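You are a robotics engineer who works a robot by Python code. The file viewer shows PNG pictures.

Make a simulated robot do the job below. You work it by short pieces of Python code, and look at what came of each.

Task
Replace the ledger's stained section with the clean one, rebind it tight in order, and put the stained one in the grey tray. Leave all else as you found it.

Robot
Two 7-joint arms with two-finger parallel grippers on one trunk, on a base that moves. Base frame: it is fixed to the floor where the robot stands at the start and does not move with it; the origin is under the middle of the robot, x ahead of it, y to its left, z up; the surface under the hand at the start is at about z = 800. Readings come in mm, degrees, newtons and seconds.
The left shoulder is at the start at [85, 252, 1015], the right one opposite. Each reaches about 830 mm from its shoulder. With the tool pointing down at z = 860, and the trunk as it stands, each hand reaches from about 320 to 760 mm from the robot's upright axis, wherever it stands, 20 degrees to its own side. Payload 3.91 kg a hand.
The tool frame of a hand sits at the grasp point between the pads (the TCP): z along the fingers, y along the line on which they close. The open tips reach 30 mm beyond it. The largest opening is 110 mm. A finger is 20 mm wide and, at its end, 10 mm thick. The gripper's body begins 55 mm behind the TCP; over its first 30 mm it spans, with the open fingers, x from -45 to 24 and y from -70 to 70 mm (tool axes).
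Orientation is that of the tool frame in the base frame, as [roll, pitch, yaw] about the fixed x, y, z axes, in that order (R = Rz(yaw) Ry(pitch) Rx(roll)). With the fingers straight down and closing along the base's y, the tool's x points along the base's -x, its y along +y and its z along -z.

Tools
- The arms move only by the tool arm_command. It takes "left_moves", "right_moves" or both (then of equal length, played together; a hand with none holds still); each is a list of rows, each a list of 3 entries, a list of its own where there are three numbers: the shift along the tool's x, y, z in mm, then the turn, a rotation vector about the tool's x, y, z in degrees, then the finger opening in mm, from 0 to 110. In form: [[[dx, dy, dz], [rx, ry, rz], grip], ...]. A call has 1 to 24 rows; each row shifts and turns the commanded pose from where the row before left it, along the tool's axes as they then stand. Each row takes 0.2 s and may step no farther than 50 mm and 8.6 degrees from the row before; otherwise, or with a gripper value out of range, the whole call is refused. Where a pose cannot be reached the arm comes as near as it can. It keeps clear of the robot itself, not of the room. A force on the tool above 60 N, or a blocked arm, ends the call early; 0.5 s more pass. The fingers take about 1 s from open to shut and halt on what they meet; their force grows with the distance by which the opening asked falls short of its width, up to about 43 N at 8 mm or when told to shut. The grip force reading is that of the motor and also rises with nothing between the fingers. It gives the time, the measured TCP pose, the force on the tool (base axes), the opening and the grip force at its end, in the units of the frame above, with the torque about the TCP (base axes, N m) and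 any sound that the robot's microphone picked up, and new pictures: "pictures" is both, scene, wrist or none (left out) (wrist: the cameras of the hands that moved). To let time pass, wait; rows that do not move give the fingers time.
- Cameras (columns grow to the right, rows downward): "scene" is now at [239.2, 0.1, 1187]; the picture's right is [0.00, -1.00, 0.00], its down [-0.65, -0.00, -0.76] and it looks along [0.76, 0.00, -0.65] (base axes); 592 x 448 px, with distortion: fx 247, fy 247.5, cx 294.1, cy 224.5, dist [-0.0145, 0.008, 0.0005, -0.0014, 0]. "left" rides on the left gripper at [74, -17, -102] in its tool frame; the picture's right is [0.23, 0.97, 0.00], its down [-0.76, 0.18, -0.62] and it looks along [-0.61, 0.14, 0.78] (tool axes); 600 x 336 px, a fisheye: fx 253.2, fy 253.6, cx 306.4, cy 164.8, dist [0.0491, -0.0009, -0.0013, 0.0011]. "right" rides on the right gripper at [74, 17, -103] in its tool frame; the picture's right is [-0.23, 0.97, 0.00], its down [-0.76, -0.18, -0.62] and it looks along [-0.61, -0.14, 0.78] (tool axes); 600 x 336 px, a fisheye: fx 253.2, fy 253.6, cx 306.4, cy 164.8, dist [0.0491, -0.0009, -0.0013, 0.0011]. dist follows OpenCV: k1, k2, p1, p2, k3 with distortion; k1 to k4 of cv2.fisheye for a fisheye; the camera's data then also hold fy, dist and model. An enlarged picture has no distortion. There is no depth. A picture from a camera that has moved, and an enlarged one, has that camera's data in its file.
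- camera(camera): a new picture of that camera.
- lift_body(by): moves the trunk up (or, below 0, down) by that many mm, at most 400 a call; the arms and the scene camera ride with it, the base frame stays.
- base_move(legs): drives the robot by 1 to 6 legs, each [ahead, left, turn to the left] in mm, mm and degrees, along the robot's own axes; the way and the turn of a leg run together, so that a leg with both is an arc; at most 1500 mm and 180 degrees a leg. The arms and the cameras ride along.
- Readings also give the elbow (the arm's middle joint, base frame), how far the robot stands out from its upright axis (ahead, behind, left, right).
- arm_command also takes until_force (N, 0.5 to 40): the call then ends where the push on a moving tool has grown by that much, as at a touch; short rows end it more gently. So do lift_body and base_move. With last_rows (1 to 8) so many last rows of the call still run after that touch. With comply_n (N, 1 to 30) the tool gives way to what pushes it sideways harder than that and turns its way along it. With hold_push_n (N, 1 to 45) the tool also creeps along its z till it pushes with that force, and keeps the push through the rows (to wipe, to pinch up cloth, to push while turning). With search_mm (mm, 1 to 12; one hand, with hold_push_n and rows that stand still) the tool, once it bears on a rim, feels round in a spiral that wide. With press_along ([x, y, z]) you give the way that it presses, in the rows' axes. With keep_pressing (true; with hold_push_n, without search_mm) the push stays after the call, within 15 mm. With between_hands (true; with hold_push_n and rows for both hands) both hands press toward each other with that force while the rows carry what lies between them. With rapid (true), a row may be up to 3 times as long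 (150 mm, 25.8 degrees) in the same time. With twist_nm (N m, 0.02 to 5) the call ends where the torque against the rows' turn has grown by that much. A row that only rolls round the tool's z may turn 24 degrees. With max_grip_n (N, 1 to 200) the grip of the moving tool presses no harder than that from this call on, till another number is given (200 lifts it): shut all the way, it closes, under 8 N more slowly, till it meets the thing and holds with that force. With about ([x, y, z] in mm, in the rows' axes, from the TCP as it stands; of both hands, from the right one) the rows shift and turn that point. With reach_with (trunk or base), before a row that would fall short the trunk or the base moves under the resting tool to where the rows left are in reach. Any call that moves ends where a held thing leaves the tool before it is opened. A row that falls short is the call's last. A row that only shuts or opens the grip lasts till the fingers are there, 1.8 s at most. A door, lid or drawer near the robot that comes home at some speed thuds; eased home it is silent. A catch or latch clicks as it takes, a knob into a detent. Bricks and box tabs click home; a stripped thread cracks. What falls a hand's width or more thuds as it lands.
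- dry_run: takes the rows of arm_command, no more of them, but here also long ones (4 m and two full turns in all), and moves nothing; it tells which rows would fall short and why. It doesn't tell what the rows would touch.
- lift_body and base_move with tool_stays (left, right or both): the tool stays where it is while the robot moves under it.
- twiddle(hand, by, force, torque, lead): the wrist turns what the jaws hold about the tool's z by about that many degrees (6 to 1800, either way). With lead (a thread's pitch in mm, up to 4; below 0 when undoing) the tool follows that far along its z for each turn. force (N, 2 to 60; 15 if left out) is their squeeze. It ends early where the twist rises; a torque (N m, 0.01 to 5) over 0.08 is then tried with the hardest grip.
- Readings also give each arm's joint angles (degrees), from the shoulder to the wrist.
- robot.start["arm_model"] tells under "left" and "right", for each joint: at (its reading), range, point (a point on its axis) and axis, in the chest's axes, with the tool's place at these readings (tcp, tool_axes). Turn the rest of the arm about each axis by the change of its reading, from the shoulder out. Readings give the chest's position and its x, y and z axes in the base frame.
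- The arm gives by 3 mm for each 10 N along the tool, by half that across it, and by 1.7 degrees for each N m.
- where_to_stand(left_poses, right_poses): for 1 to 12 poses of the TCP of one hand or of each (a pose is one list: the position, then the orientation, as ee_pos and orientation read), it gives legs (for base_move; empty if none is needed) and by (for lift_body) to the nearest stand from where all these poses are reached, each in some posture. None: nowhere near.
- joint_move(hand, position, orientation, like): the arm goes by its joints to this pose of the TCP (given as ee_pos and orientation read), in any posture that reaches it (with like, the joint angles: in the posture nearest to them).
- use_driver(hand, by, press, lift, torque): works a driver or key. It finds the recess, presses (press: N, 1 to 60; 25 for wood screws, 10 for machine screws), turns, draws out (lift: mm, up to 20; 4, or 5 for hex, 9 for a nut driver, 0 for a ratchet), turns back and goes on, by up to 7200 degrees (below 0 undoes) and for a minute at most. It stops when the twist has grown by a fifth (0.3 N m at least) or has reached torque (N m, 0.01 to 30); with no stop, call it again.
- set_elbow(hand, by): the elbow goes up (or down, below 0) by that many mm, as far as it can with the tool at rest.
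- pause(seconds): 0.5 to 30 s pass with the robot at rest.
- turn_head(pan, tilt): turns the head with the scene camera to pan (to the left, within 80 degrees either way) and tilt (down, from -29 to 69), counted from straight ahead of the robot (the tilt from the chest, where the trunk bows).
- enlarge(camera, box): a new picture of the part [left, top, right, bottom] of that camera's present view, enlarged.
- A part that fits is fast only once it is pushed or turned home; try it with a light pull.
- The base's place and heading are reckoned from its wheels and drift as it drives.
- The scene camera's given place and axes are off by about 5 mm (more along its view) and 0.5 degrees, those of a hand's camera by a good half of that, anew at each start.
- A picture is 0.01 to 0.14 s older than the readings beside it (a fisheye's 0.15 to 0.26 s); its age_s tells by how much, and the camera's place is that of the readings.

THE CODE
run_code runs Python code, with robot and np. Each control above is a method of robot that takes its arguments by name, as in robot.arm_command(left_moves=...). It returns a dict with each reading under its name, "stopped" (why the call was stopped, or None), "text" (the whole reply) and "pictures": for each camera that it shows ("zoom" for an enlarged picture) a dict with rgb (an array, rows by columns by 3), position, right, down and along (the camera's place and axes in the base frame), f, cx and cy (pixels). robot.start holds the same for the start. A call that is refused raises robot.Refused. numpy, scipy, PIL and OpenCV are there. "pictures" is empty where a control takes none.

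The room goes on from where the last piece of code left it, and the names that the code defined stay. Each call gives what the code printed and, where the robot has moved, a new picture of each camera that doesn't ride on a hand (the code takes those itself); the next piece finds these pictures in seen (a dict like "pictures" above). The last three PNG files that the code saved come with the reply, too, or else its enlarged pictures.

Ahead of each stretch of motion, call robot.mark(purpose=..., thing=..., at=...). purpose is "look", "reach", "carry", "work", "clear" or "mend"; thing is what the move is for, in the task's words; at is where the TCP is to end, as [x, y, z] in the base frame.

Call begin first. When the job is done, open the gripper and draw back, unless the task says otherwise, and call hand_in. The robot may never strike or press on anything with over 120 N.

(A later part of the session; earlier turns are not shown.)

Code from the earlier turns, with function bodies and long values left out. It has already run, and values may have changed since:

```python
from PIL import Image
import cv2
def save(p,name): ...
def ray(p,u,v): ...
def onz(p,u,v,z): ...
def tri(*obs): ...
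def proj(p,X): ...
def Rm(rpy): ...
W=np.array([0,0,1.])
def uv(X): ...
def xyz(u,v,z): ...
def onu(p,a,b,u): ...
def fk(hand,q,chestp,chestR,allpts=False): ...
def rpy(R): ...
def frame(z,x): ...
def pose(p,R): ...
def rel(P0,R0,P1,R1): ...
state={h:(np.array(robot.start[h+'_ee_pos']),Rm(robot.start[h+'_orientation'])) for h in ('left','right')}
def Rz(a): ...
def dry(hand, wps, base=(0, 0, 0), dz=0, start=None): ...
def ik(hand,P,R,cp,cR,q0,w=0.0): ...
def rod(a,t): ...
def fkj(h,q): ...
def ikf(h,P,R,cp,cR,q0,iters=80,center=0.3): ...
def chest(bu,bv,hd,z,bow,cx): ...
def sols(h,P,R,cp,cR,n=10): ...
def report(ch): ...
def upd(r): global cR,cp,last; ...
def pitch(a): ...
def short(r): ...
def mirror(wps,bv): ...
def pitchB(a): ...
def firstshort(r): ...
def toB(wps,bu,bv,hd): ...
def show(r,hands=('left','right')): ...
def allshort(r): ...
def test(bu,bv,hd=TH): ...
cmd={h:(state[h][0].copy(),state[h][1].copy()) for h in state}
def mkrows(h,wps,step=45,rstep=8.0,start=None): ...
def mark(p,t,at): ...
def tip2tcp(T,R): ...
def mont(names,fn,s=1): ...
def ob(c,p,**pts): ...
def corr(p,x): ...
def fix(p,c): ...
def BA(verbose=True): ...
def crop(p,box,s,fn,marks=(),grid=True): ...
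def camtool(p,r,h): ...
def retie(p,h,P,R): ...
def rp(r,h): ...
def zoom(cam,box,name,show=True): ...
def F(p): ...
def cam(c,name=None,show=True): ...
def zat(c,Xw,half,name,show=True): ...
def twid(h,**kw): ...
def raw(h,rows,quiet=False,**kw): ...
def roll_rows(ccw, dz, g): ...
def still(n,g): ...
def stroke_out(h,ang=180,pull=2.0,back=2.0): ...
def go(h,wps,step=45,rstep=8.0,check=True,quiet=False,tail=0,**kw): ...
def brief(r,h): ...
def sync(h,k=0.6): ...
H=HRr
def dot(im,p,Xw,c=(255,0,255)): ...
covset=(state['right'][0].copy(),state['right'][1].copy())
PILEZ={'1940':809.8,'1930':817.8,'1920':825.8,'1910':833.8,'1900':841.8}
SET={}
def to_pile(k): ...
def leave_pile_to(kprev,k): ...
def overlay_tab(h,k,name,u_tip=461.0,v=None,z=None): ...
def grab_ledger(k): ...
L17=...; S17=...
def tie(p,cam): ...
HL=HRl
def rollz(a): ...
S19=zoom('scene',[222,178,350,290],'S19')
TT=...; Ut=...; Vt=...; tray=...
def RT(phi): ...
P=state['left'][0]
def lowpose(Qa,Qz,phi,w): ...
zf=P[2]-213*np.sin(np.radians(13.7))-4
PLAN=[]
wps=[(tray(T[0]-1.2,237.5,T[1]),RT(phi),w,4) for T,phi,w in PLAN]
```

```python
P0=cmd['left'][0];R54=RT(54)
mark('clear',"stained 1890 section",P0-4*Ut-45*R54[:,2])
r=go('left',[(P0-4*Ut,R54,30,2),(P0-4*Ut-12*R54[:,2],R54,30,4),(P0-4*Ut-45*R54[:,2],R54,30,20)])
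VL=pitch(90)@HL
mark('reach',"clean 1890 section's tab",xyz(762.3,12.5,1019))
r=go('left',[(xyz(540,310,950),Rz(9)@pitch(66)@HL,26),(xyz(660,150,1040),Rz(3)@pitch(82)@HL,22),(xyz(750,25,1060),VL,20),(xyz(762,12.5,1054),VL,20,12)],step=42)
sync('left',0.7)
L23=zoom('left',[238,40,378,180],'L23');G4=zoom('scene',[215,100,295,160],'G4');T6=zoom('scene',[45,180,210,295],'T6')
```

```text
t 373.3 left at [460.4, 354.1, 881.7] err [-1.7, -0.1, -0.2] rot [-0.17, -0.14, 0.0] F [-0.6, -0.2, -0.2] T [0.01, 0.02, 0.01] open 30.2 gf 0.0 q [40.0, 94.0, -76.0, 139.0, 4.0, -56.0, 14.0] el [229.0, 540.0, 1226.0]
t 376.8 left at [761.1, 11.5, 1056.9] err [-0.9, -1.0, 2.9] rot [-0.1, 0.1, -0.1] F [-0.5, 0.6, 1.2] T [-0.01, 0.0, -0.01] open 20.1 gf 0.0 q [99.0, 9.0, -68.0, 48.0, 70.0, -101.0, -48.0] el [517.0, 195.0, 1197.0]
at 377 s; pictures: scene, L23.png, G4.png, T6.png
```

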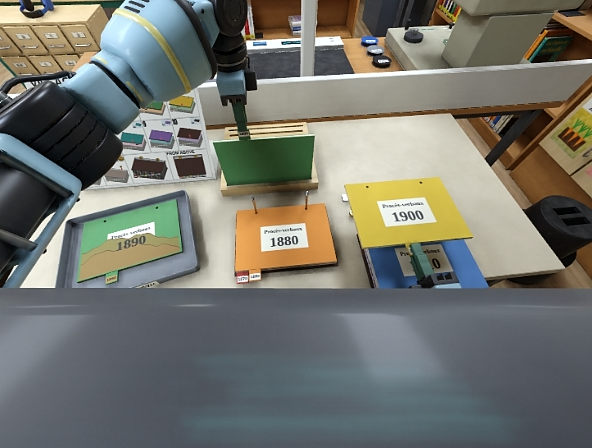

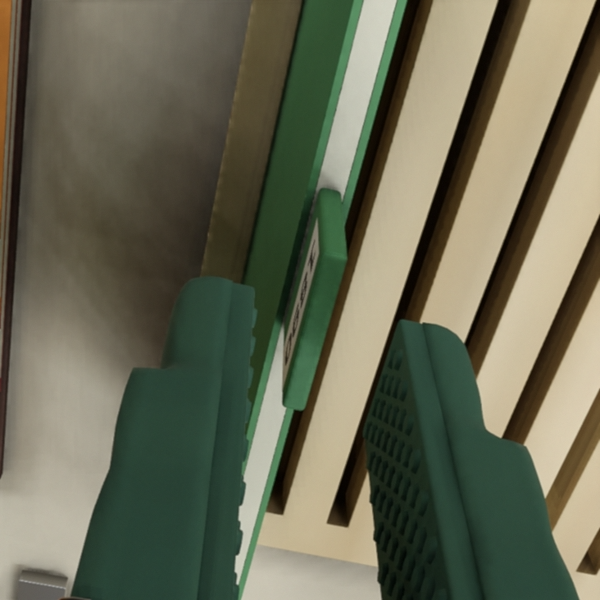

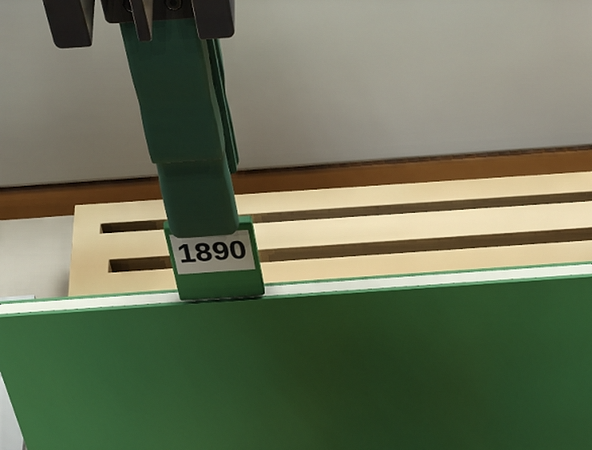

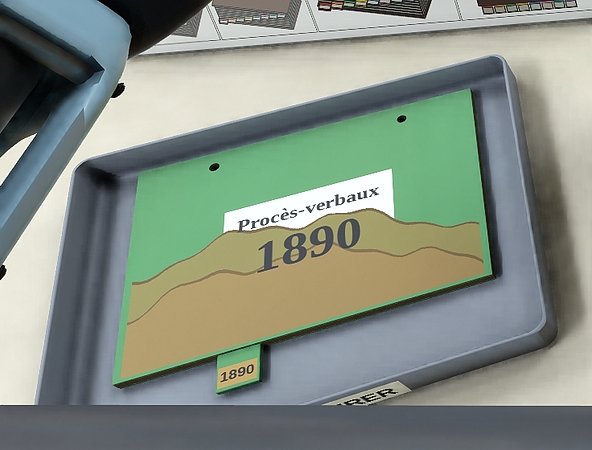

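```python
s,l=F(G4),F(L23)
for k,a,b in (('top left near',(164,225),(322,258)),('top right near',(254,220),(283,405)),('root left near',(180,300),(318,189))):
    Xp,e=tri((s,*a),(l,*b));print(k,uv(Xp),e)
print('hand on z',[uv(onz(l,a,b,1014)) for a,b in ((322,258),(347,259),(283,405),(304,409))])
print('edge lines',[uv(onz(l,a,b,986)) for a,b in ((352,0),(407,0),(243,460),(240,600))])
```

```text
top left near [ 759.76   25.43 1016.23] [1.4, 1.4]
top right near [ 760.09   -2.27 1015.13] [0.7, 0.7]
root left near [759.66  25.87 987.16] [1.3, 1.3]
hand on z [array([ 760.68,   23.18, 1014.  ]), array([ 764.47,   23.89, 1014.  ]), array([ 760.57,   -3.63, 1014.  ]), array([ 764.24,   -3.58, 1014.  ])]
edge lines [array([758.4 ,  54.13, 986.  ]), array([766.82,  56.08, 986.  ]), array([758.68, -34.82, 986.  ]), array([765.77, -73.93, 986.  ])]
at 377 s; pictures: none, as the robot has not moved
```

```python
r=go('left',[(xyz(762.4,11.7,1034),VL,16,10),(xyz(762.4,11.7,1020),VL,16,4)],until_force=4)
r=go('left',[(cmd['left'][0],VL,0)],max_grip_n=200,tail=2)
L24=zoom('left',[248,60,368,180],'L24')
PATH=[(xyz(705,8,1062),pitch(70)@HL,0),(xyz(639,2,1033),pitch(45)@HL,0),(xyz(570,-6,976),pitch(20)@HL,0),(xyz(505,-12,932),pitch(5)@HL,0),(xyz(456,-14,910),HL,0,15)]
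rows,_,_=mkrows('left',[(xyz(762.4,11.7,1055),VL,0)]+PATH,step=30,rstep=6);print(len(rows),robot.dry_run(left_moves=rows[:24])['text'])
```

```text
t 378.8 left at [762.5, 12.8, 1019.3] err [0.1, 1.1, -0.7] rot [0.0, -0.4, -0.0] F [-0.2, 0.1, -0.2] T [-0.01, 0.03, 0.0] open 16.2 gf 0.0 q [96.0, 9.0, -68.0, 48.0, 69.0, -98.0, -48.0] el [517.0, 197.0, 1176.0]
t 379.7 left at [762.0, 12.7, 1019.1] err [-0.4, 1.0, -0.9] rot [0.1, -0.1, -0.1] F [-1.1, -0.2, -0.2] T [0.01, 0.15, -0.14] open 3.7 gf 43.3 q [96.0, 9.0, -68.0, 48.0, 69.0, -98.0, -48.0] el [517.0, 197.0, 1176.0]
23 every row is in reach
at 380 s; pictures: scene, L24.png
```

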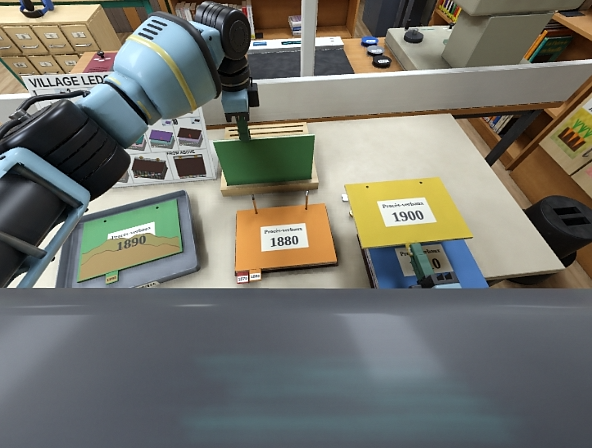

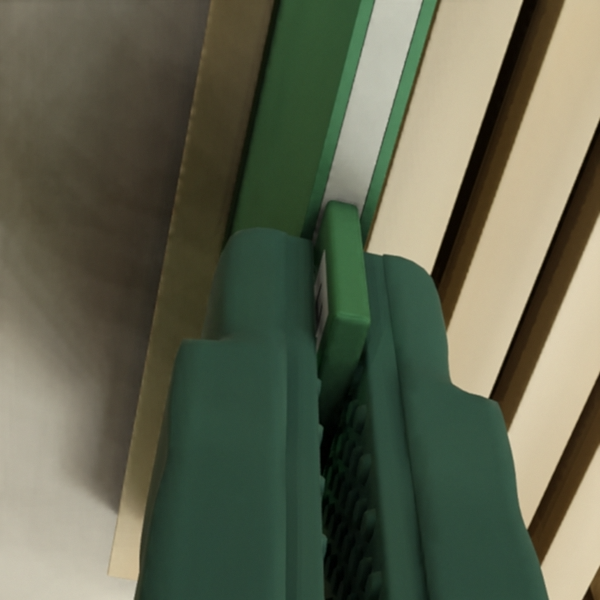

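```python
mark('carry',"clean 1890 section",xyz(456,-14,826))
r=go('left',[(xyz(762.4,11.7,1056),VL,0)],step=6,until_force=9)
if not r['stopped']:
    r=go('left',PATH,step=28,rstep=5.5)
    S25=zoom('scene',[222,160,350,285],'S25');L25=zoom('left',[208,0,358,150],'L25')
```

```text
t 381.6 left at [761.7, 11.8, 1054.7] err [-0.7, 0.1, -1.3] rot [-0.1, -0.4, 0.2] F [-0.2, -0.4, -2.7] T [0.12, 0.02, -0.02] open 3.7 gf 42.8 q [98.0, 9.0, -67.0, 48.0, 69.0, -101.0, -48.0] el [518.0, 195.0, 1196.0]
t 386.3 left at [455.2, -14.1, 909.4] err [-0.8, -0.1, -0.6] rot [-0.2, 0.5, 0.2] F [-0.1, 0.4, -3.0] T [0.14, 0.31, -0.03] open 3.7 gf 43.0 q [48.0, 20.0, -104.0, 116.0, -62.0, -110.0, 2.0] el [361.0, 273.0, 947.0]
at 386 s; pictures: scene, S25.png, L25.png
```

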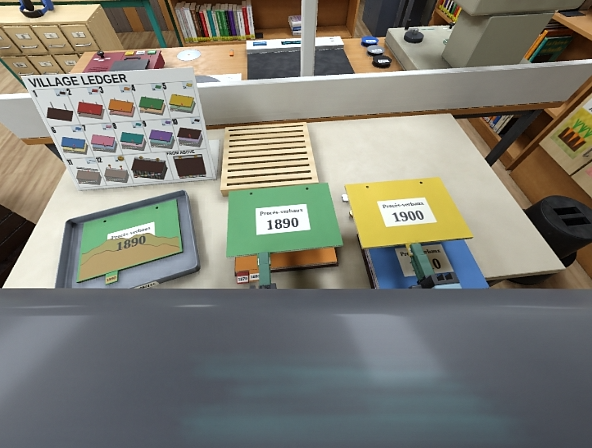

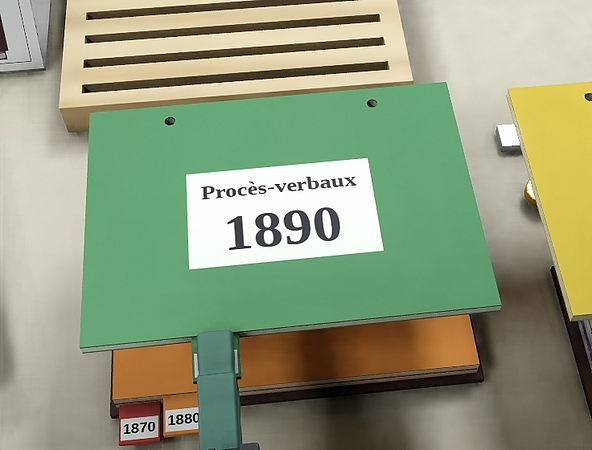

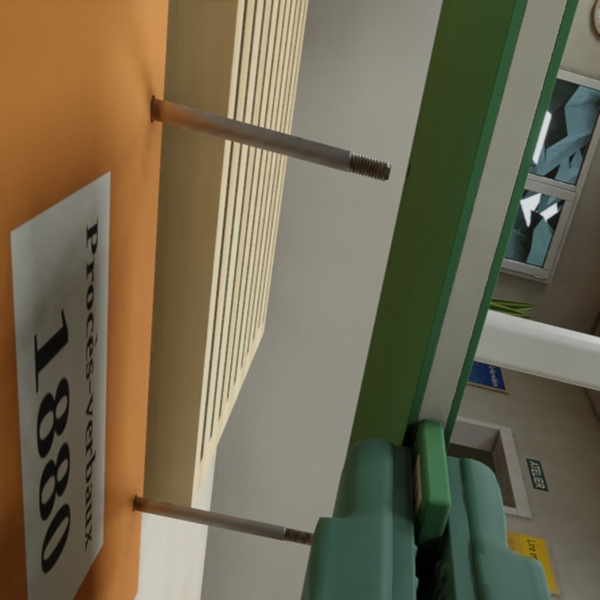

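```python
def blob(p,q,rad=16,thr=35):
    im=cv2.GaussianBlur(p['rgb'],(3,3),0).astype(float);x0,y0=int(round(q[0])),int(round(q[1]))
    sub=im[max(0,y0-rad):y0+rad+1,max(0,x0-rad):x0+rad+1];ox,oy=max(0,x0-rad),max(0,y0-rad)
    ring=np.r_[sub[0],sub[-1],sub[:,0],sub[:,-1]];bg=np.median(ring,0)
    d=np.linalg.norm(sub-bg,axis=2);big=cv2.resize(d,None,fx=4,fy=4,interpolation=cv2.INTER_LINEAR)
    m=(big>max(thr*0.4,0.45*np.percentile(big,95))).astype(np.uint8)
    cs,_=cv2.findContours(m,cv2.RETR_EXTERNAL,cv2.CHAIN_APPROX_NONE)
    cs=[c for c in cs if c.min()>0 and c[:,0,0].max()<m.shape[1]-1 and c[:,0,1].max()<m.shape[0]-1]
    c=cv2.convexHull(max(cs,key=cv2.contourArea));M=cv2.moments(c);x,y,w,h_=cv2.boundingRect(c)
    return np.array([(M['m10']/M['m00']+.5)/4-.5+ox,(M['m01']/M['m00']+.5)/4-.5+oy]),(w/4,h_/4)
S26=zoom('scene',[222,178,350,290],'S26',False)
def shift(pa,pb,box,m=6):
    l,t,r_,b=box;ga,gb=[cv2.cvtColor(p['rgb'],cv2.COLOR_RGB2GRAY).astype(np.float32) for p in (pa,pb)]
    T=ga[t:b,l:r_];S_=gb[t-m:b+m,l-m:r_+m];res=cv2.matchTemplate(S_,T,cv2.TM_CCOEFF_NORMED)
    res=cv2.resize(res,None,fx=10,fy=10,interpolation=cv2.INTER_CUBIC);y,x=np.unravel_index(res.argmax(),res.shape)
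    return np.array([(x+.5)/10-.5-m,(y+.5)/10-.5-m]),round(float(res.max()),2)
print('rack corners shift',shift(S19,S26,(20,35,45,62)),shift(S19,S26,(415,8,440,30)),'back cover',shift(S19,S26,(84,375,104,398)),shift(S19,S26,(495,340,515,362)))
crop(S19,(145,58,185,98),10,'c1.png');crop(S19,(362,40,402,80),10,'c2.png')
L26=zoom('left',[285,25,335,75],'L26',False)
a,b=np.array(Image.open('c1.png')),np.array(Image.open('c2.png'));Image.fromarray(np.hstack([a,b])).save('m.png');save(S26,'S26.png');save(L26,'L26.png')
```

```text
rack corners shift (array([0.55, 0.25]), 0.94) (array([ 0.05, -0.05]), 0.94) back cover (array([ 0.45, -0.25]), 0.96) (array([ 0.05, -0.45]), 0.98)
at 386 s; pictures: m.png, S26.png, L26.png
```

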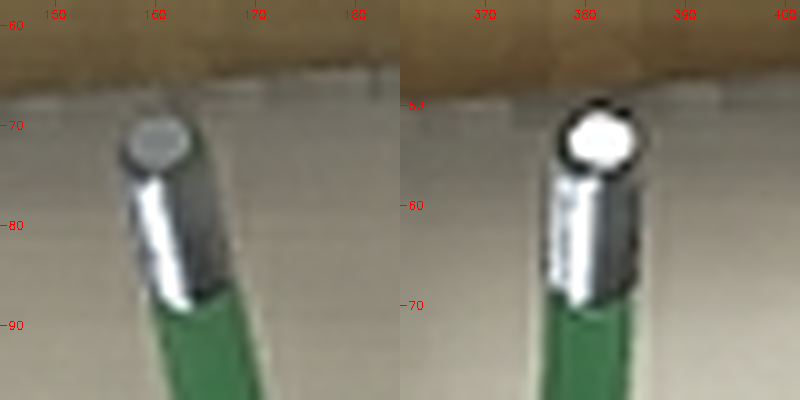

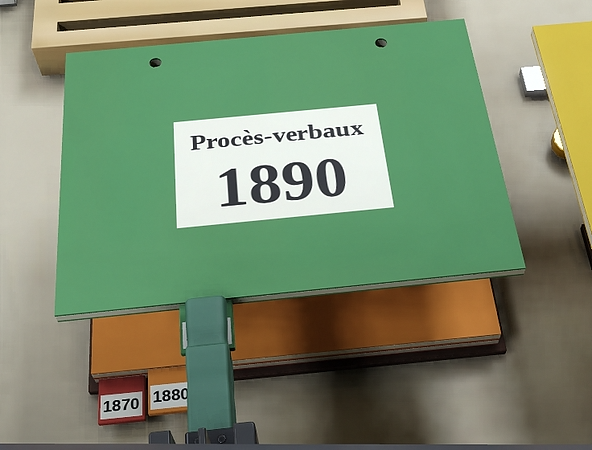

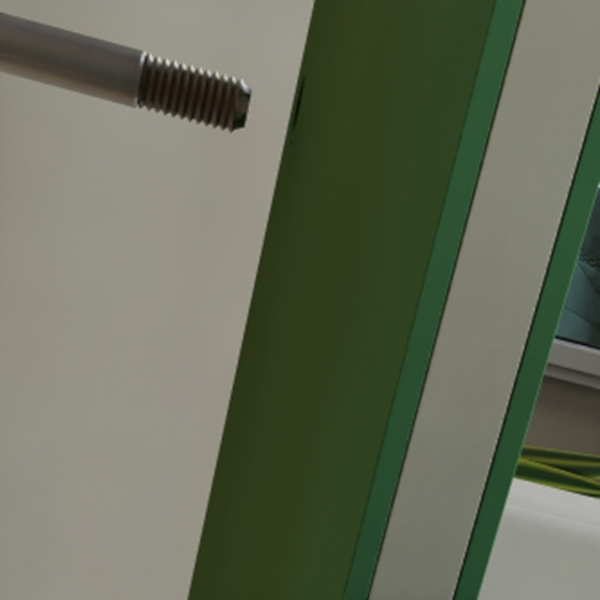

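```python
ZP=895.3
REF=dict(pic=S19,L=np.array([160.3,71.8]),R=np.array([381.7,53.5]))
def side(p,post,tip,hole):
    p=F(p);Pp=xyz(*post,ZP);n=Pp-p['position'];n[2]=0;n/=np.linalg.norm(n)
    def hit(q):
        o,d=ray(p,*q);return o+d*((Pp-o)@n)/(d@n)
    a,b=hit(tip),hit(hole);lat=np.cross(W,n)
    print('  tip seen at',uv(a),'gap',round(b[2]-a[2],2),'lateral',round((b-a)@lat,2),'along',np.round(uv(lat),2)[:2]);return b[2]-a[2]
def offsets(p,ztop,sh=(0,0),guess=None):
    pf=F(REF['pic']);out=[]
    for i,k in enumerate('LR'):
        Pp=onz(pf,*REF[k],ZP);zt=ztop[i] if np.ndim(ztop) else ztop
        q0=proj(pf,Pp+[0,0,zt-ZP])+sh if guess is None else guess[i]
        q,sz=blob(p,q0,rad=15);Hh=onz(pf,*(q-np.array(sh)),zt);out.append((uv(Hh)[:2],uv(Pp)[:2]))
        print(' ',k,'px',q,sz,'hole',uv(Hh),'post',uv(Pp)[:2],'off',uv(Hh-Pp)[:2])
    return out
g=side(L26,(655.3,9.5),(248,105),(299,103))
o=offsets(S26,ZP+g+8,(0.3,0))
pf=F(S19);zf=state['left'][0][2]+4-0.7
print('front edge',uv(onz(pf,55-.3,315.5,zf)),uv(onz(pf,524-.3,268,zf-1)))
print('in ledger',uv(onz(pf,89,362,829.3)),uv(onz(pf,502,328,829.3)))
```

```text
tip seen at [655.62  11.64 897.32] gap 5.86 lateral 1.58 along [0.15 0.99]
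  L px [154.68  62.15] (11.75, 9.75) hole [652.95  11.72 909.16] post [656.34  10.03] off [-3.39  1.68]
  R px [380.28  42.32] (12.0, 9.75) hole [ 653.86 -128.64  909.16] post [ 656.2  -130.65] off [-2.34  2.01]
front edge [485.5   65.03 912.7 ] [ 487.42 -184.08  911.7 ]
in ledger [493.62  64.51 829.3 ] [ 489.18 -184.84  829.3 ]
at 386 s; pictures: none, as the robot has not moved
```

```python
def correct(h,o,dz,gain=1.0,**kw):
    (hl,pl),(hr,pr)=o
    ang=lambda a,b:np.degrees(np.arctan2(b[0]-a[0],a[1]-b[1]))
    dyaw=(ang(pl,pr)-ang(hl,hr))*gain
    hm=xyz(*(hl+hr)/2,0);pm=xyz(*(pl+pr)/2,0)
    P,R=cmd[h];Pm=state[h][0].copy();Pm[2]=0
    d=(hm+gain*(pm-hm))-(Pm+Rz(dyaw)@(hm-Pm))
    print('  correct yaw',round(dyaw,2),'shift',uv(d)[:2])
    return go(h,[(P+d+[0,0,dz],Rz(dyaw)@R,0)],step=2.5,**kw)
r=correct('left',o,-3.3)
S26=zoom('scene',[222,178,350,290],'S26',False);L26=zoom('left',[285,25,335,75],'L26')
print(shift(S19,S26,(20,35,45,62)),shift(S19,S26,(415,4,440,24),4),'back cover',shift(S19,S26,(84,375,104,398)),shift(S19,S26,(495,340,515,362)))
```

```text
correct yaw -0.43 shift [ 3.2  -0.36]
t 386.9 left at [458.6, -14.5, 906.7] err [-0.6, -0.2, 0.0] rot [-0.1, 0.2, 0.03] F [0.3, 0.3, -2.5] T [0.1, 0.29, -0.04] open 3.7 gf 42.9 q [45.0, 21.0, -102.0, 115.0, -64.0, -107.0, 2.0] el [348.0, 284.0, 944.0]
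(array([0.85, 0.25]), 0.94) (array([0.15, 0.05]), 0.98) back cover (array([ 0.75, -0.45]), 0.97) (array([ 0.05, -0.65]), 0.98)
at 387 s; pictures: scene, L26.png
```

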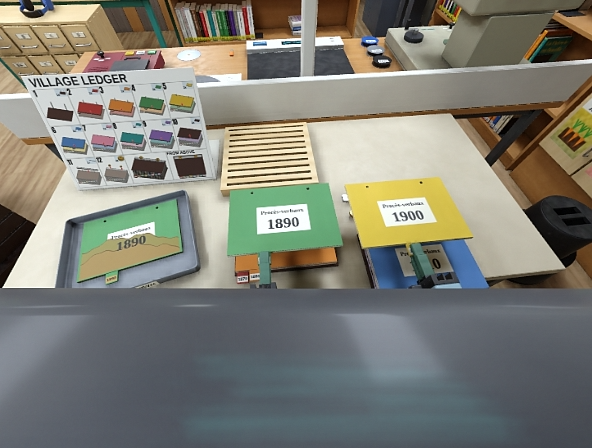

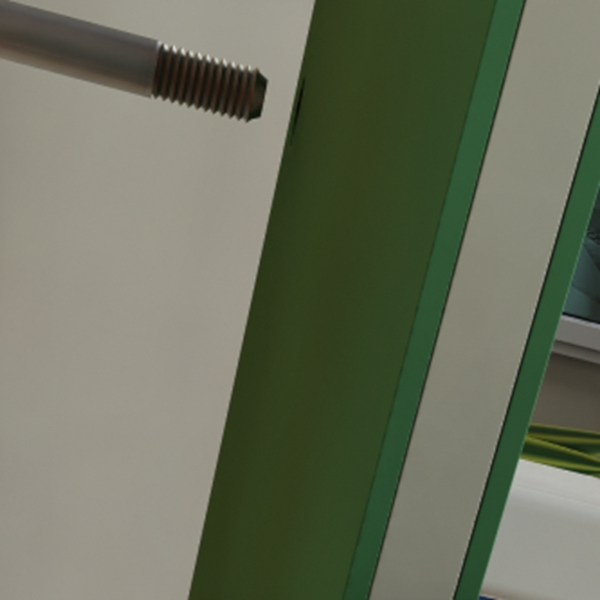

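```python
g=side(L26,(655.3,9.5),(266,96),(299,107))
o=offsets(S26,ZP+g+8,(0.5,0.1))
```

```text
tip seen at [655.57  11.28 896.95] gap 4.03 lateral -0.22 along [0.15 0.99]
  L px [159.11  59.86] (12.0, 9.75) hole [656.11   9.34 907.33] post [656.34  10.03] off [-0.22 -0.69]
  R px [383.51  42.23] (12.25, 9.5) hole [ 655.35 -130.83  907.33] post [ 656.2  -130.65] off [-0.85 -0.18]
at 387 s; pictures: none, as the robot has not moved
```

```python
P,R=cmd['left']
r=go('left',[(P+xyz(0.5,0.3,-18),R,0)],step=2,until_force=2.0,tail=2)
zoom('left',[208,0,358,150],'L');zoom('scene',[222,178,350,290],'S')
```

```text
t 389.5 left at [459.0, -13.1, 886.8] err [-0.7, 1.0, -1.9] rot [0.0, 0.2, 0.13] F [0.2, 0.3, -2.7] T [0.13, 0.3, 0.0] open 3.7 gf 42.8 q [36.0, 22.0, -92.0, 111.0, -71.0, -98.0, 1.0] el [299.0, 290.0, 923.0]
at 390 s; pictures: scene, L.png, S.png
```

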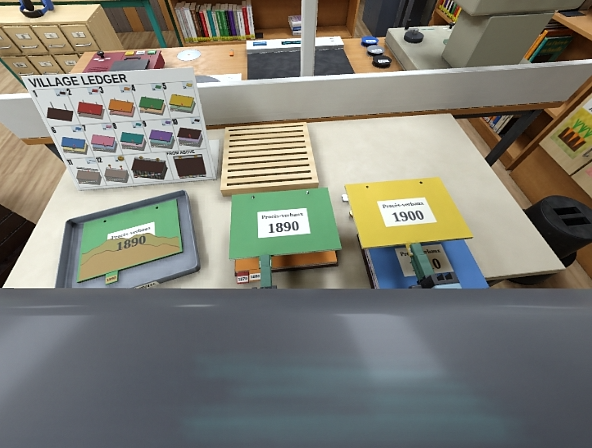

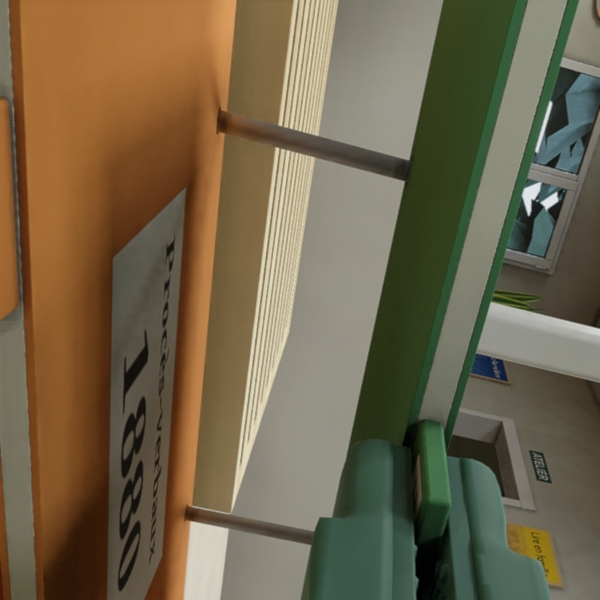

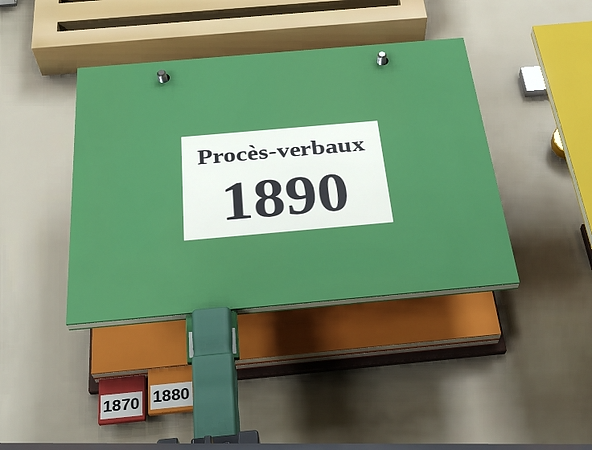

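```python
P,R=cmd['left'];P=P+xyz(-1.3,-0.5,0);P[2]=836
r=go('left',[(P,R,0)],step=5,until_force=4)
if not r['stopped']:
    P=P.copy();P[2]=823.5
    r=go('left',[(P,R,0)],step=1.5,until_force=4.0,tail=2)
zoom('left',[248,60,368,180],'L');zoom('scene',[222,178,350,290],'S')
```

```text
t 392.3 left at [458.5, -14.1, 834.5] err [0.1, 0.5, -1.5] rot [-0.1, 0.1, 0.33] F [0.6, 0.2, -2.9] T [0.11, 0.23, 0.07] open 3.7 gf 43.0 q [33.0, 20.0, -92.0, 101.0, -72.0, -95.0, 10.0] el [288.0, 287.0, 918.0]
t 394.5 left at [458.5, -14.4, 826.0] err [0.1, 0.2, 0.0] rot [-0.1, 0.0, 0.23] F [0.3, 1.5, 1.6] T [0.08, 0.1, 0.05] open 3.7 gf 42.5 q [33.0, 20.0, -93.0, 98.0, -72.0, -95.0, 12.0] el [290.0, 282.0, 915.0]
  > stopped in row 9 (left hand): the force on the tool changed by as much as was asked; the commanded pose now lies on the row's line, as far along as the tool got
at 395 s; pictures: scene, L.png, S.png
```

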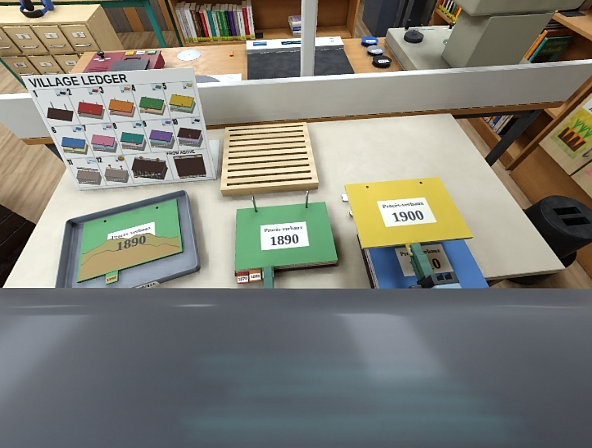

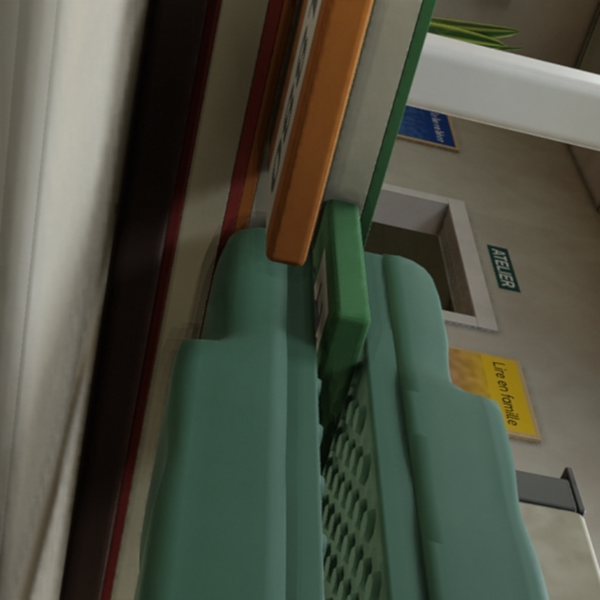

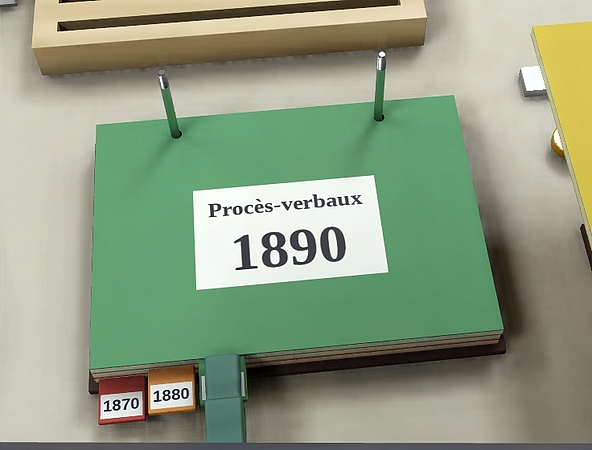

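```python
P,R=cmd['left']
mark('clear',"clean 1890 section",xyz(450,190,897))
r=go('left',[(P+[0,0,0.8],R,12),(xyz(423,-14,827),HL,12,15)])
r=go('left',[(xyz(423,20,852),HL,12,25),(xyz(435,130,890),Rz(-18)@HL,12),(xyz(450,190,897),Rz(-35)@HL,12)],step=36)
p=cam('left');qs=[proj(F(p),xyz(655.5,v,ZP)) for v in (9.5,-131)];print(qs)
S27=zoom('scene',[222,178,350,290],'S27');LB=[283,25,353,95];L27=zoom('left',LB,'L27')
```

```text
t 396.0 left at [423.4, -13.0, 827.3] err [0.4, 1.0, 0.3] rot [0.0, -0.1, 0.1] F [-0.4, 0.2, -0.4] T [-0.01, -0.02, 0.0] open 11.8 gf 0.0 q [30.0, 19.0, -95.0, 100.0, -76.0, -98.0, 10.0] el [272.0, 282.0, 913.0]
t 398.2 left at [448.6, 190.2, 896.0] err [-1.4, 0.2, -1.0] rot [-0.22, 0.03, -0.1] F [0.3, -0.2, -0.6] T [-0.01, 0.03, 0.01] open 11.8 gf 0.1 q [42.0, 75.0, -101.0, 123.0, -97.0, -61.0, 48.0] el [265.0, 515.0, 1116.0]
[array([303.19,  60.29]), array([290.68, 105.36])]
at 398 s; pictures: scene, left.png, S27.png, L27.png
```

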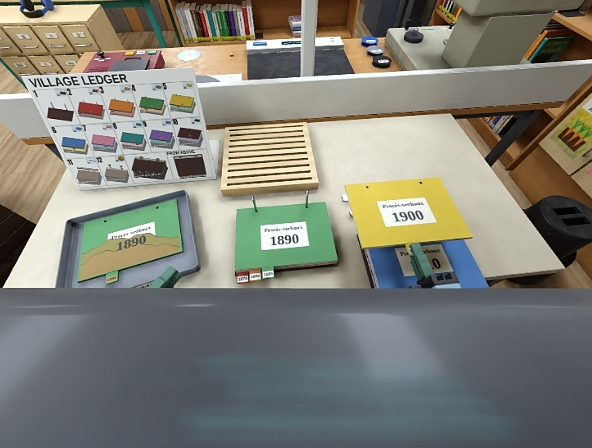

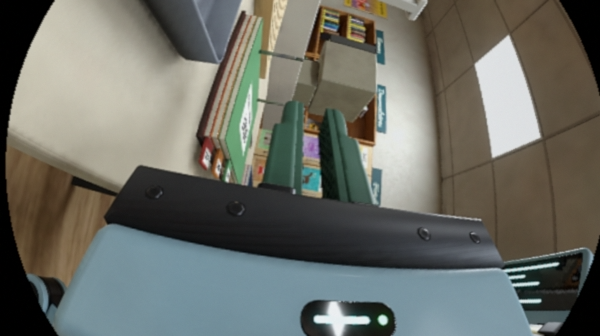

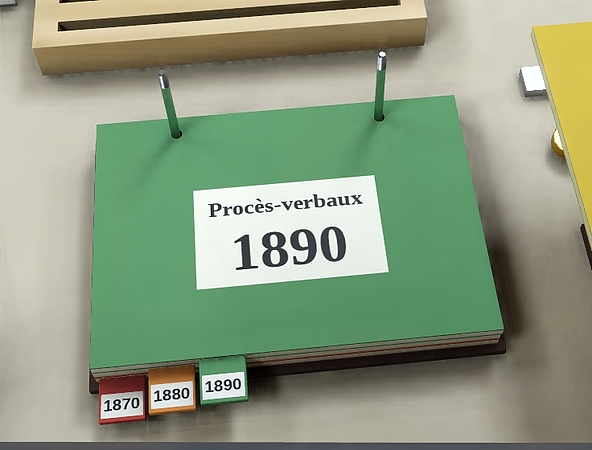

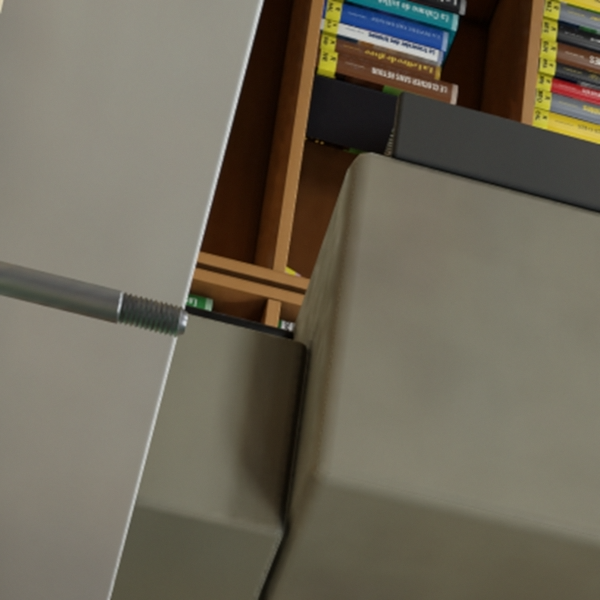

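```python
def tipcenter(p,q,rad=7):
    # top face of a post: fit by template from the reference picture
    return q
def newref(p):
    sL=shift(S19,p,(152,65,169,82),5);sR=shift(S19,p,(373,46,390,63),5)
    REF.update(pic=p,L=np.array([160.3,71.8])+sL[0],R=np.array([381.7,53.5])+sR[0])
    pf=F(p);print('posts px',REF['L'],sL[1],REF['R'],sR[1],uv(onz(pf,*REF['L'],ZP)),uv(onz(pf,*REF['R'],ZP)))
newref(S27)
s,l=F(S17),F(L17)
for k,b in (('L',(483,457)),('R',(310.5,434))):
    q,_=blob(S17,proj(s,xyz(655.5,9.5 if k=='L' else -131,908)));print(k,uv(tri((s,*q),(l,*b))[0]))
sync('right',0.7)
mark('carry',"1900 section",xyz(456,-45,833.5))
r=go('right',[(xyz(441,-310,912),H,0,15),(xyz(454,-75,911),H,0),(xyz(456,-46,907),H,0,12)],step=35)
SB=[222,178,350,290]
def camshift(p):
    a=shift(REF['pic'],p,(20,35,45,62));b=shift(REF['pic'],p,(415,4,440,22),4);c=shift(REF['pic'],p,(84,378,100,398))
    print('  shifts',a,b,c);return (a[0]+b[0])/2 if b[1]>0.9 else a[0]
S28=zoom('scene',SB,'S28',False);L28=zoom('left',LB,'L28',False);R28=zat('right',xyz(655.8,-131,ZP+3),25,'R28',False)
mont(['L28','R28'],'m.png')
```

```text
posts px [161.15  71.75] 0.96 [381.95  53.55] 0.97 [656.24  10.01 895.3 ] [ 656.11 -130.65  895.3 ]
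L [655.74  10.36 908.69]
R [ 655.59 -129.81  908.39]
t 401.0 right at [457.1, -46.0, 906.0] err [1.1, 0.0, -1.0] rot [-0.1, 0.3, -0.0] F [-0.1, -0.1, -3.4] T [0.04, 0.32, -0.03] open 3.3 gf 43.2 q [37.0, 13.0, -92.0, 108.0, -69.0, -88.0, -4.0] el [242.0, -354.0, 916.0]
at 401 s; pictures: scene, m.png
```

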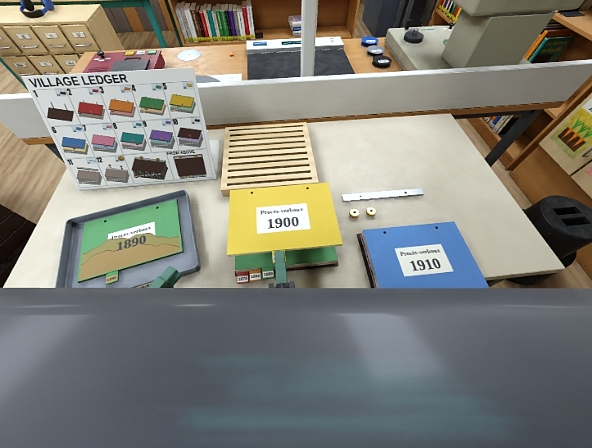

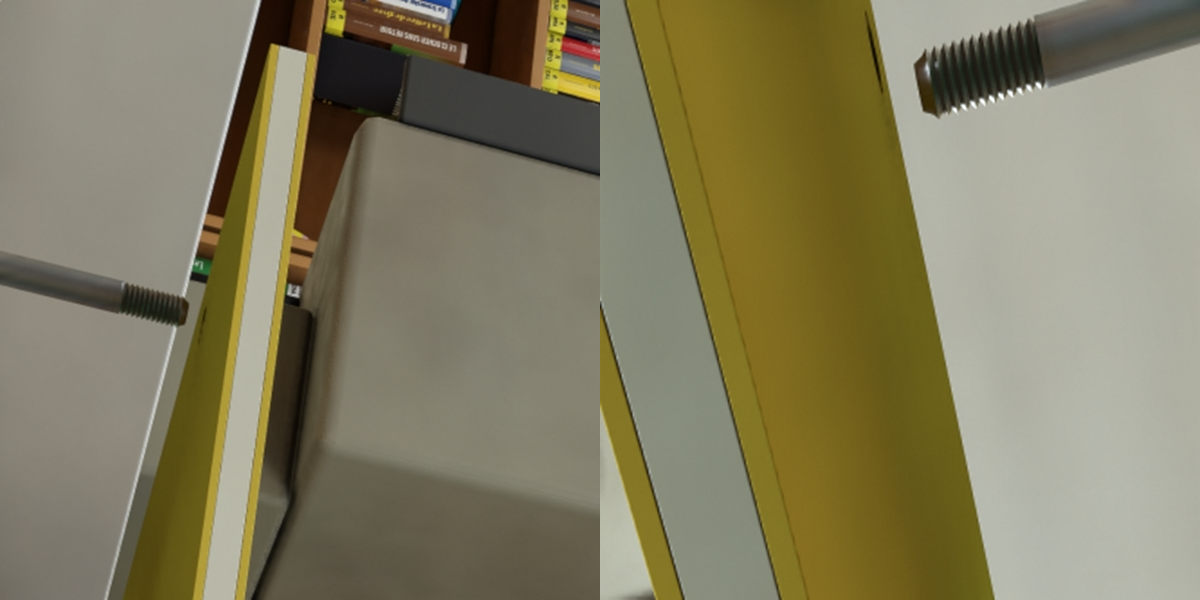

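```python
gL=side(L28,(656,10),(188,311),(204,325));gR=side(R28,(656,-131),(318,88),(274.5,52))
o=offsets(S28,[ZP+gL+8,ZP+gR+8],camshift(S28))
```

```text
tip seen at [658.3   11.95 896.23] gap 3.61 lateral -1.76 along [0.76 0.65]
  tip seen at [ 656.13 -126.94  897.15] gap 3.64 lateral -3.8 along [0.03 1.  ]
  shifts (array([0.05, 0.05]), 1.0) (array([-0.05, -0.35]), 0.9) (array([ 0.05, -0.05]), 0.98)
  L px [158.29  58.85] (11.75, 9.5) hole [657.21  10.13 906.91] post [656.24  10.01] off [0.97 0.12]
  R px [382.04  40.62] (11.75, 9.25) hole [ 657.   -130.28  906.94] post [ 656.11 -130.65] off [0.89 0.37]
at 401 s; pictures: none, as the robot has not moved
```

```python
r=robot.pause(seconds=0.5);upd(r);brief(r,'right')
S28=zoom('scene',SB,'S28',False);L28=zoom('left',LB,'L28',False);R28=zat('right',xyz(655.8,-131,ZP+3),25,'R28',False)
mont(['L28','R28'],'m.png')
```

```text
t 401.5 right at [457.1, -46.0, 906.1] err [1.1, 0.0, -0.9] rot [-0.1, 0.3, -0.0] F [0.5, -0.4, -2.1] T [0.02, 0.3, 0.02] open 3.3 gf 42.6 q [37.0, 13.0, -92.0, 108.0, -69.0, -88.0, -4.0] el [242.0, -354.0, 916.0]
at 401 s; pictures: scene, m.png
```

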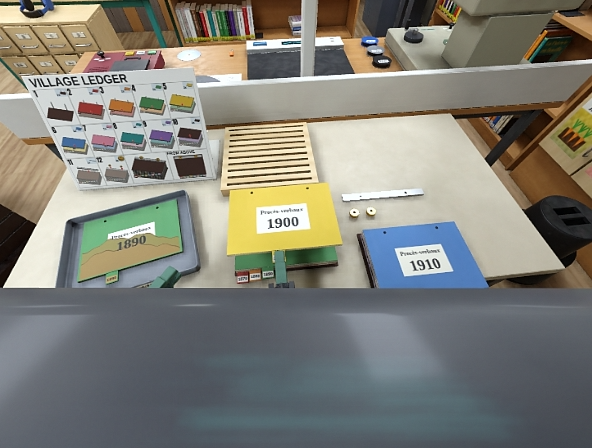

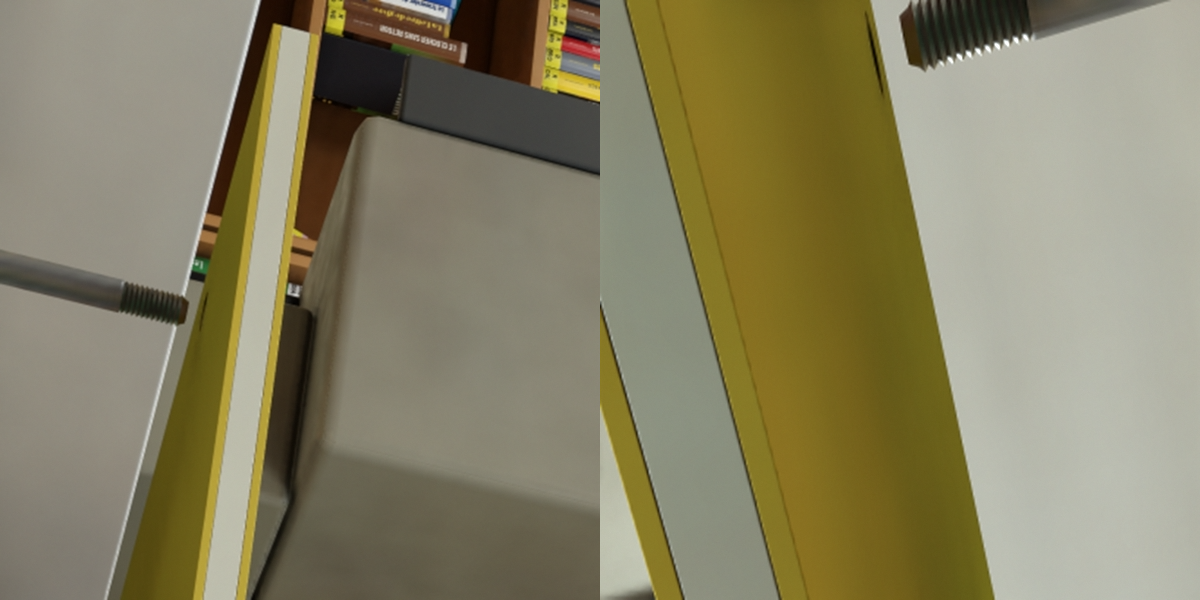

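```python
gL=side(L28,(656,10),(187.5,310),(204.5,311));gR=side(R28,(656,-131),(304,41),(274.5,53))
o=offsets(S28,[ZP+gL+8,ZP+gR+8],camshift(S28))
def moff(o): return np.mean([a-b for a,b in o],0),max(np.linalg.norm(a-b) for a,b in o)
def thread(o,zend,name,dz=17):
    # last small correction on the way down to the tips, then through the holes
    m,_=moff(o);P,R=cmd['right'];P=P-xyz(*m,0)
    r=go('right',[(P+[0,0,-2],R,0,2),(P+[0,0,-dz],R,0,2)],until_force=2.0,tail=2)
    S_=zoom('scene',SB,name);return r
print(moff(o))
if moff(o)[1]<1.9: r=thread(o,833.5,'S')
```

```text
tip seen at [658.35  12.   896.34] gap 3.28 lateral 0.56 along [0.76 0.65]
  tip seen at [ 656.01 -130.67  897.63] gap 3.22 lateral 0.24 along [0.03 1.  ]
  shifts (array([-0.05,  0.05]), 1.0) (array([-0.25, -0.35]), 0.9) (array([-0.05,  0.05]), 0.99)
  L px [157.87  59.08] (11.75, 9.5) hole [657.32  10.37 906.58] post [656.24  10.01] off [1.08 0.36]
  R px [381.55  40.71] (12.0, 9.0) hole [ 657.32 -130.09  906.52] post [ 656.11 -130.65] off [1.21 0.56]
(array([1.15, 0.46]), np.float64(1.3318963739400076))
t 404.0 right at [455.3, -47.0, 889.1] err [0.4, -0.6, -0.9] rot [-0.1, 0.3, -0.0] F [0.9, 1.4, -2.2] T [-0.02, 0.33, -0.03] open 3.3 gf 43.2 q [36.0, 13.0, -92.0, 105.0, -70.0, -87.0, -1.0] el [235.0, -354.0, 912.0]
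at 404 s; pictures: scene, S.png
```

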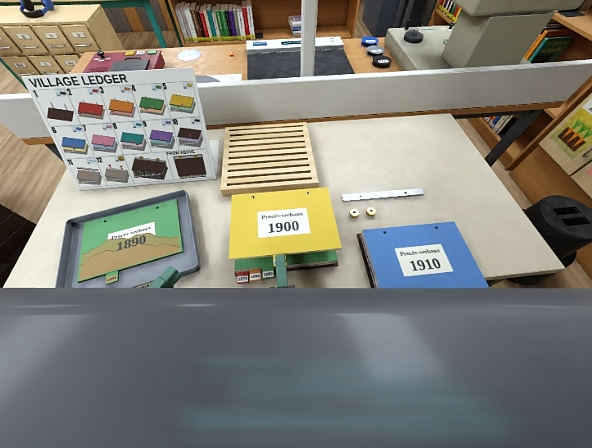

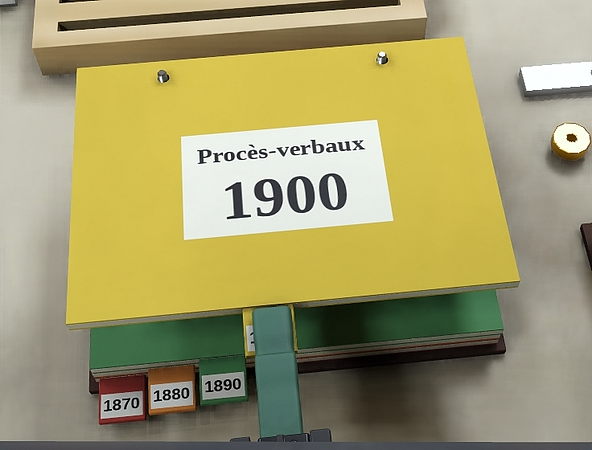

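```python
def lower(k,zend,ease=True):
    P,R=cmd['right'];Fm=uv(np.array(last['right_wrist_force']))
    if ease: P=P+xyz(np.clip(Fm[0]*0.3,-.6,.6),np.clip(Fm[1]*0.3,-.6,.6),0)
    P=P.copy();P[2]=zend+8
    if cmd['right'][0][2]>P[2]+1:
        r=go('right',[(P,R,0)],step=5,until_force=4)
        if r['stopped']: return False
    P=P.copy();P[2]=zend-3
    r=go('right',[(P,R,0)],step=1.5,until_force=4.0)
    return abs(state['right'][0][2]-zend)<2.3
def leave_ledger_to(kprev,k):
    P,R=cmd['right'];p=uv(P)
    mark('clear',f"{kprev} section",xyz(424,p[1],p[2]))
    r=go('right',[(P+[0,0,0.5],R,14),(xyz(424,p[1],p[2]+.5),H,14,18)],quiet=True)
    newref(zoom('scene',SB,'Sref'))
    T=uv(SET[k][0]) if k!='cover' else uv(covset[0]);top=(PILEZ[k]+4) if k!='cover' else 806
    mark('reach',f"{k} section's tab" if k!='cover' else "ledger's front cover",xyz(*T))
    zm=max(p[2],top+32);uo=314 if k!='cover' else 344
    r=go('right',[(xyz(420,p[1]-25,p[2]+4),H,14,25),(xyz(405,min(-215,p[1]-60),zm),H,14),(xyz(uo+36,T[1]+110,zm),H,14),(xyz(uo+4,T[1]+25,T[2]+28),H,14),(xyz(uo,T[1],T[2]),H,14,15)],step=42,tail=2)
    sync('right',0.7)
    if k!='cover': overlay_tab('right',k,'R',u_tip=T[0]+5,v=T[1],z=PILEZ[k])
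if lower('1900',833.5): leave_ledger_to('1900','1910')
```

```text
t 406.4 right at [456.4, -46.9, 840.1] err [1.3, -0.9, -1.4] rot [-0.1, 0.3, -0.0] F [0.0, 0.1, -2.9] T [0.04, 0.35, -0.01] open 3.3 gf 42.7 q [35.0, 12.0, -94.0, 96.0, -72.0, -85.0, 7.0] el [234.0, -347.0, 911.0]
t 408.4 right at [455.5, -46.5, 833.7] err [0.4, -0.4, 0.0] rot [0.1, -0.3, -0.0] F [0.4, 0.4, 0.7] T [-0.0, 0.13, -0.01] open 3.3 gf 43.4 q [34.0, 12.0, -94.0, 94.0, -73.0, -85.0, 9.0] el [232.0, -343.0, 910.0]
  > stopped in row 7 (right hand): the force on the tool changed by as much as was asked; the commanded pose now lies on the row's line, as far along as the tool got
posts px [160.85  71.85] 0.94 [381.85  53.55] 0.98 [656.27  10.06 895.3 ] [ 656.19 -130.58  895.3 ]
t 413.2 right at [315.7, -406.6, 836.1] err [1.7, -0.0, 1.7] rot [0.0, 0.4, -0.1] F [-0.3, 0.2, 0.2] T [-0.0, -0.01, -0.01] open 14.3 gf 0.1 q [28.0, 69.0, -103.0, 113.0, -91.0, -89.0, 47.0] el [119.0, -597.0, 1082.0]
at 413 s; pictures: scene, Sref.png, R.png
```

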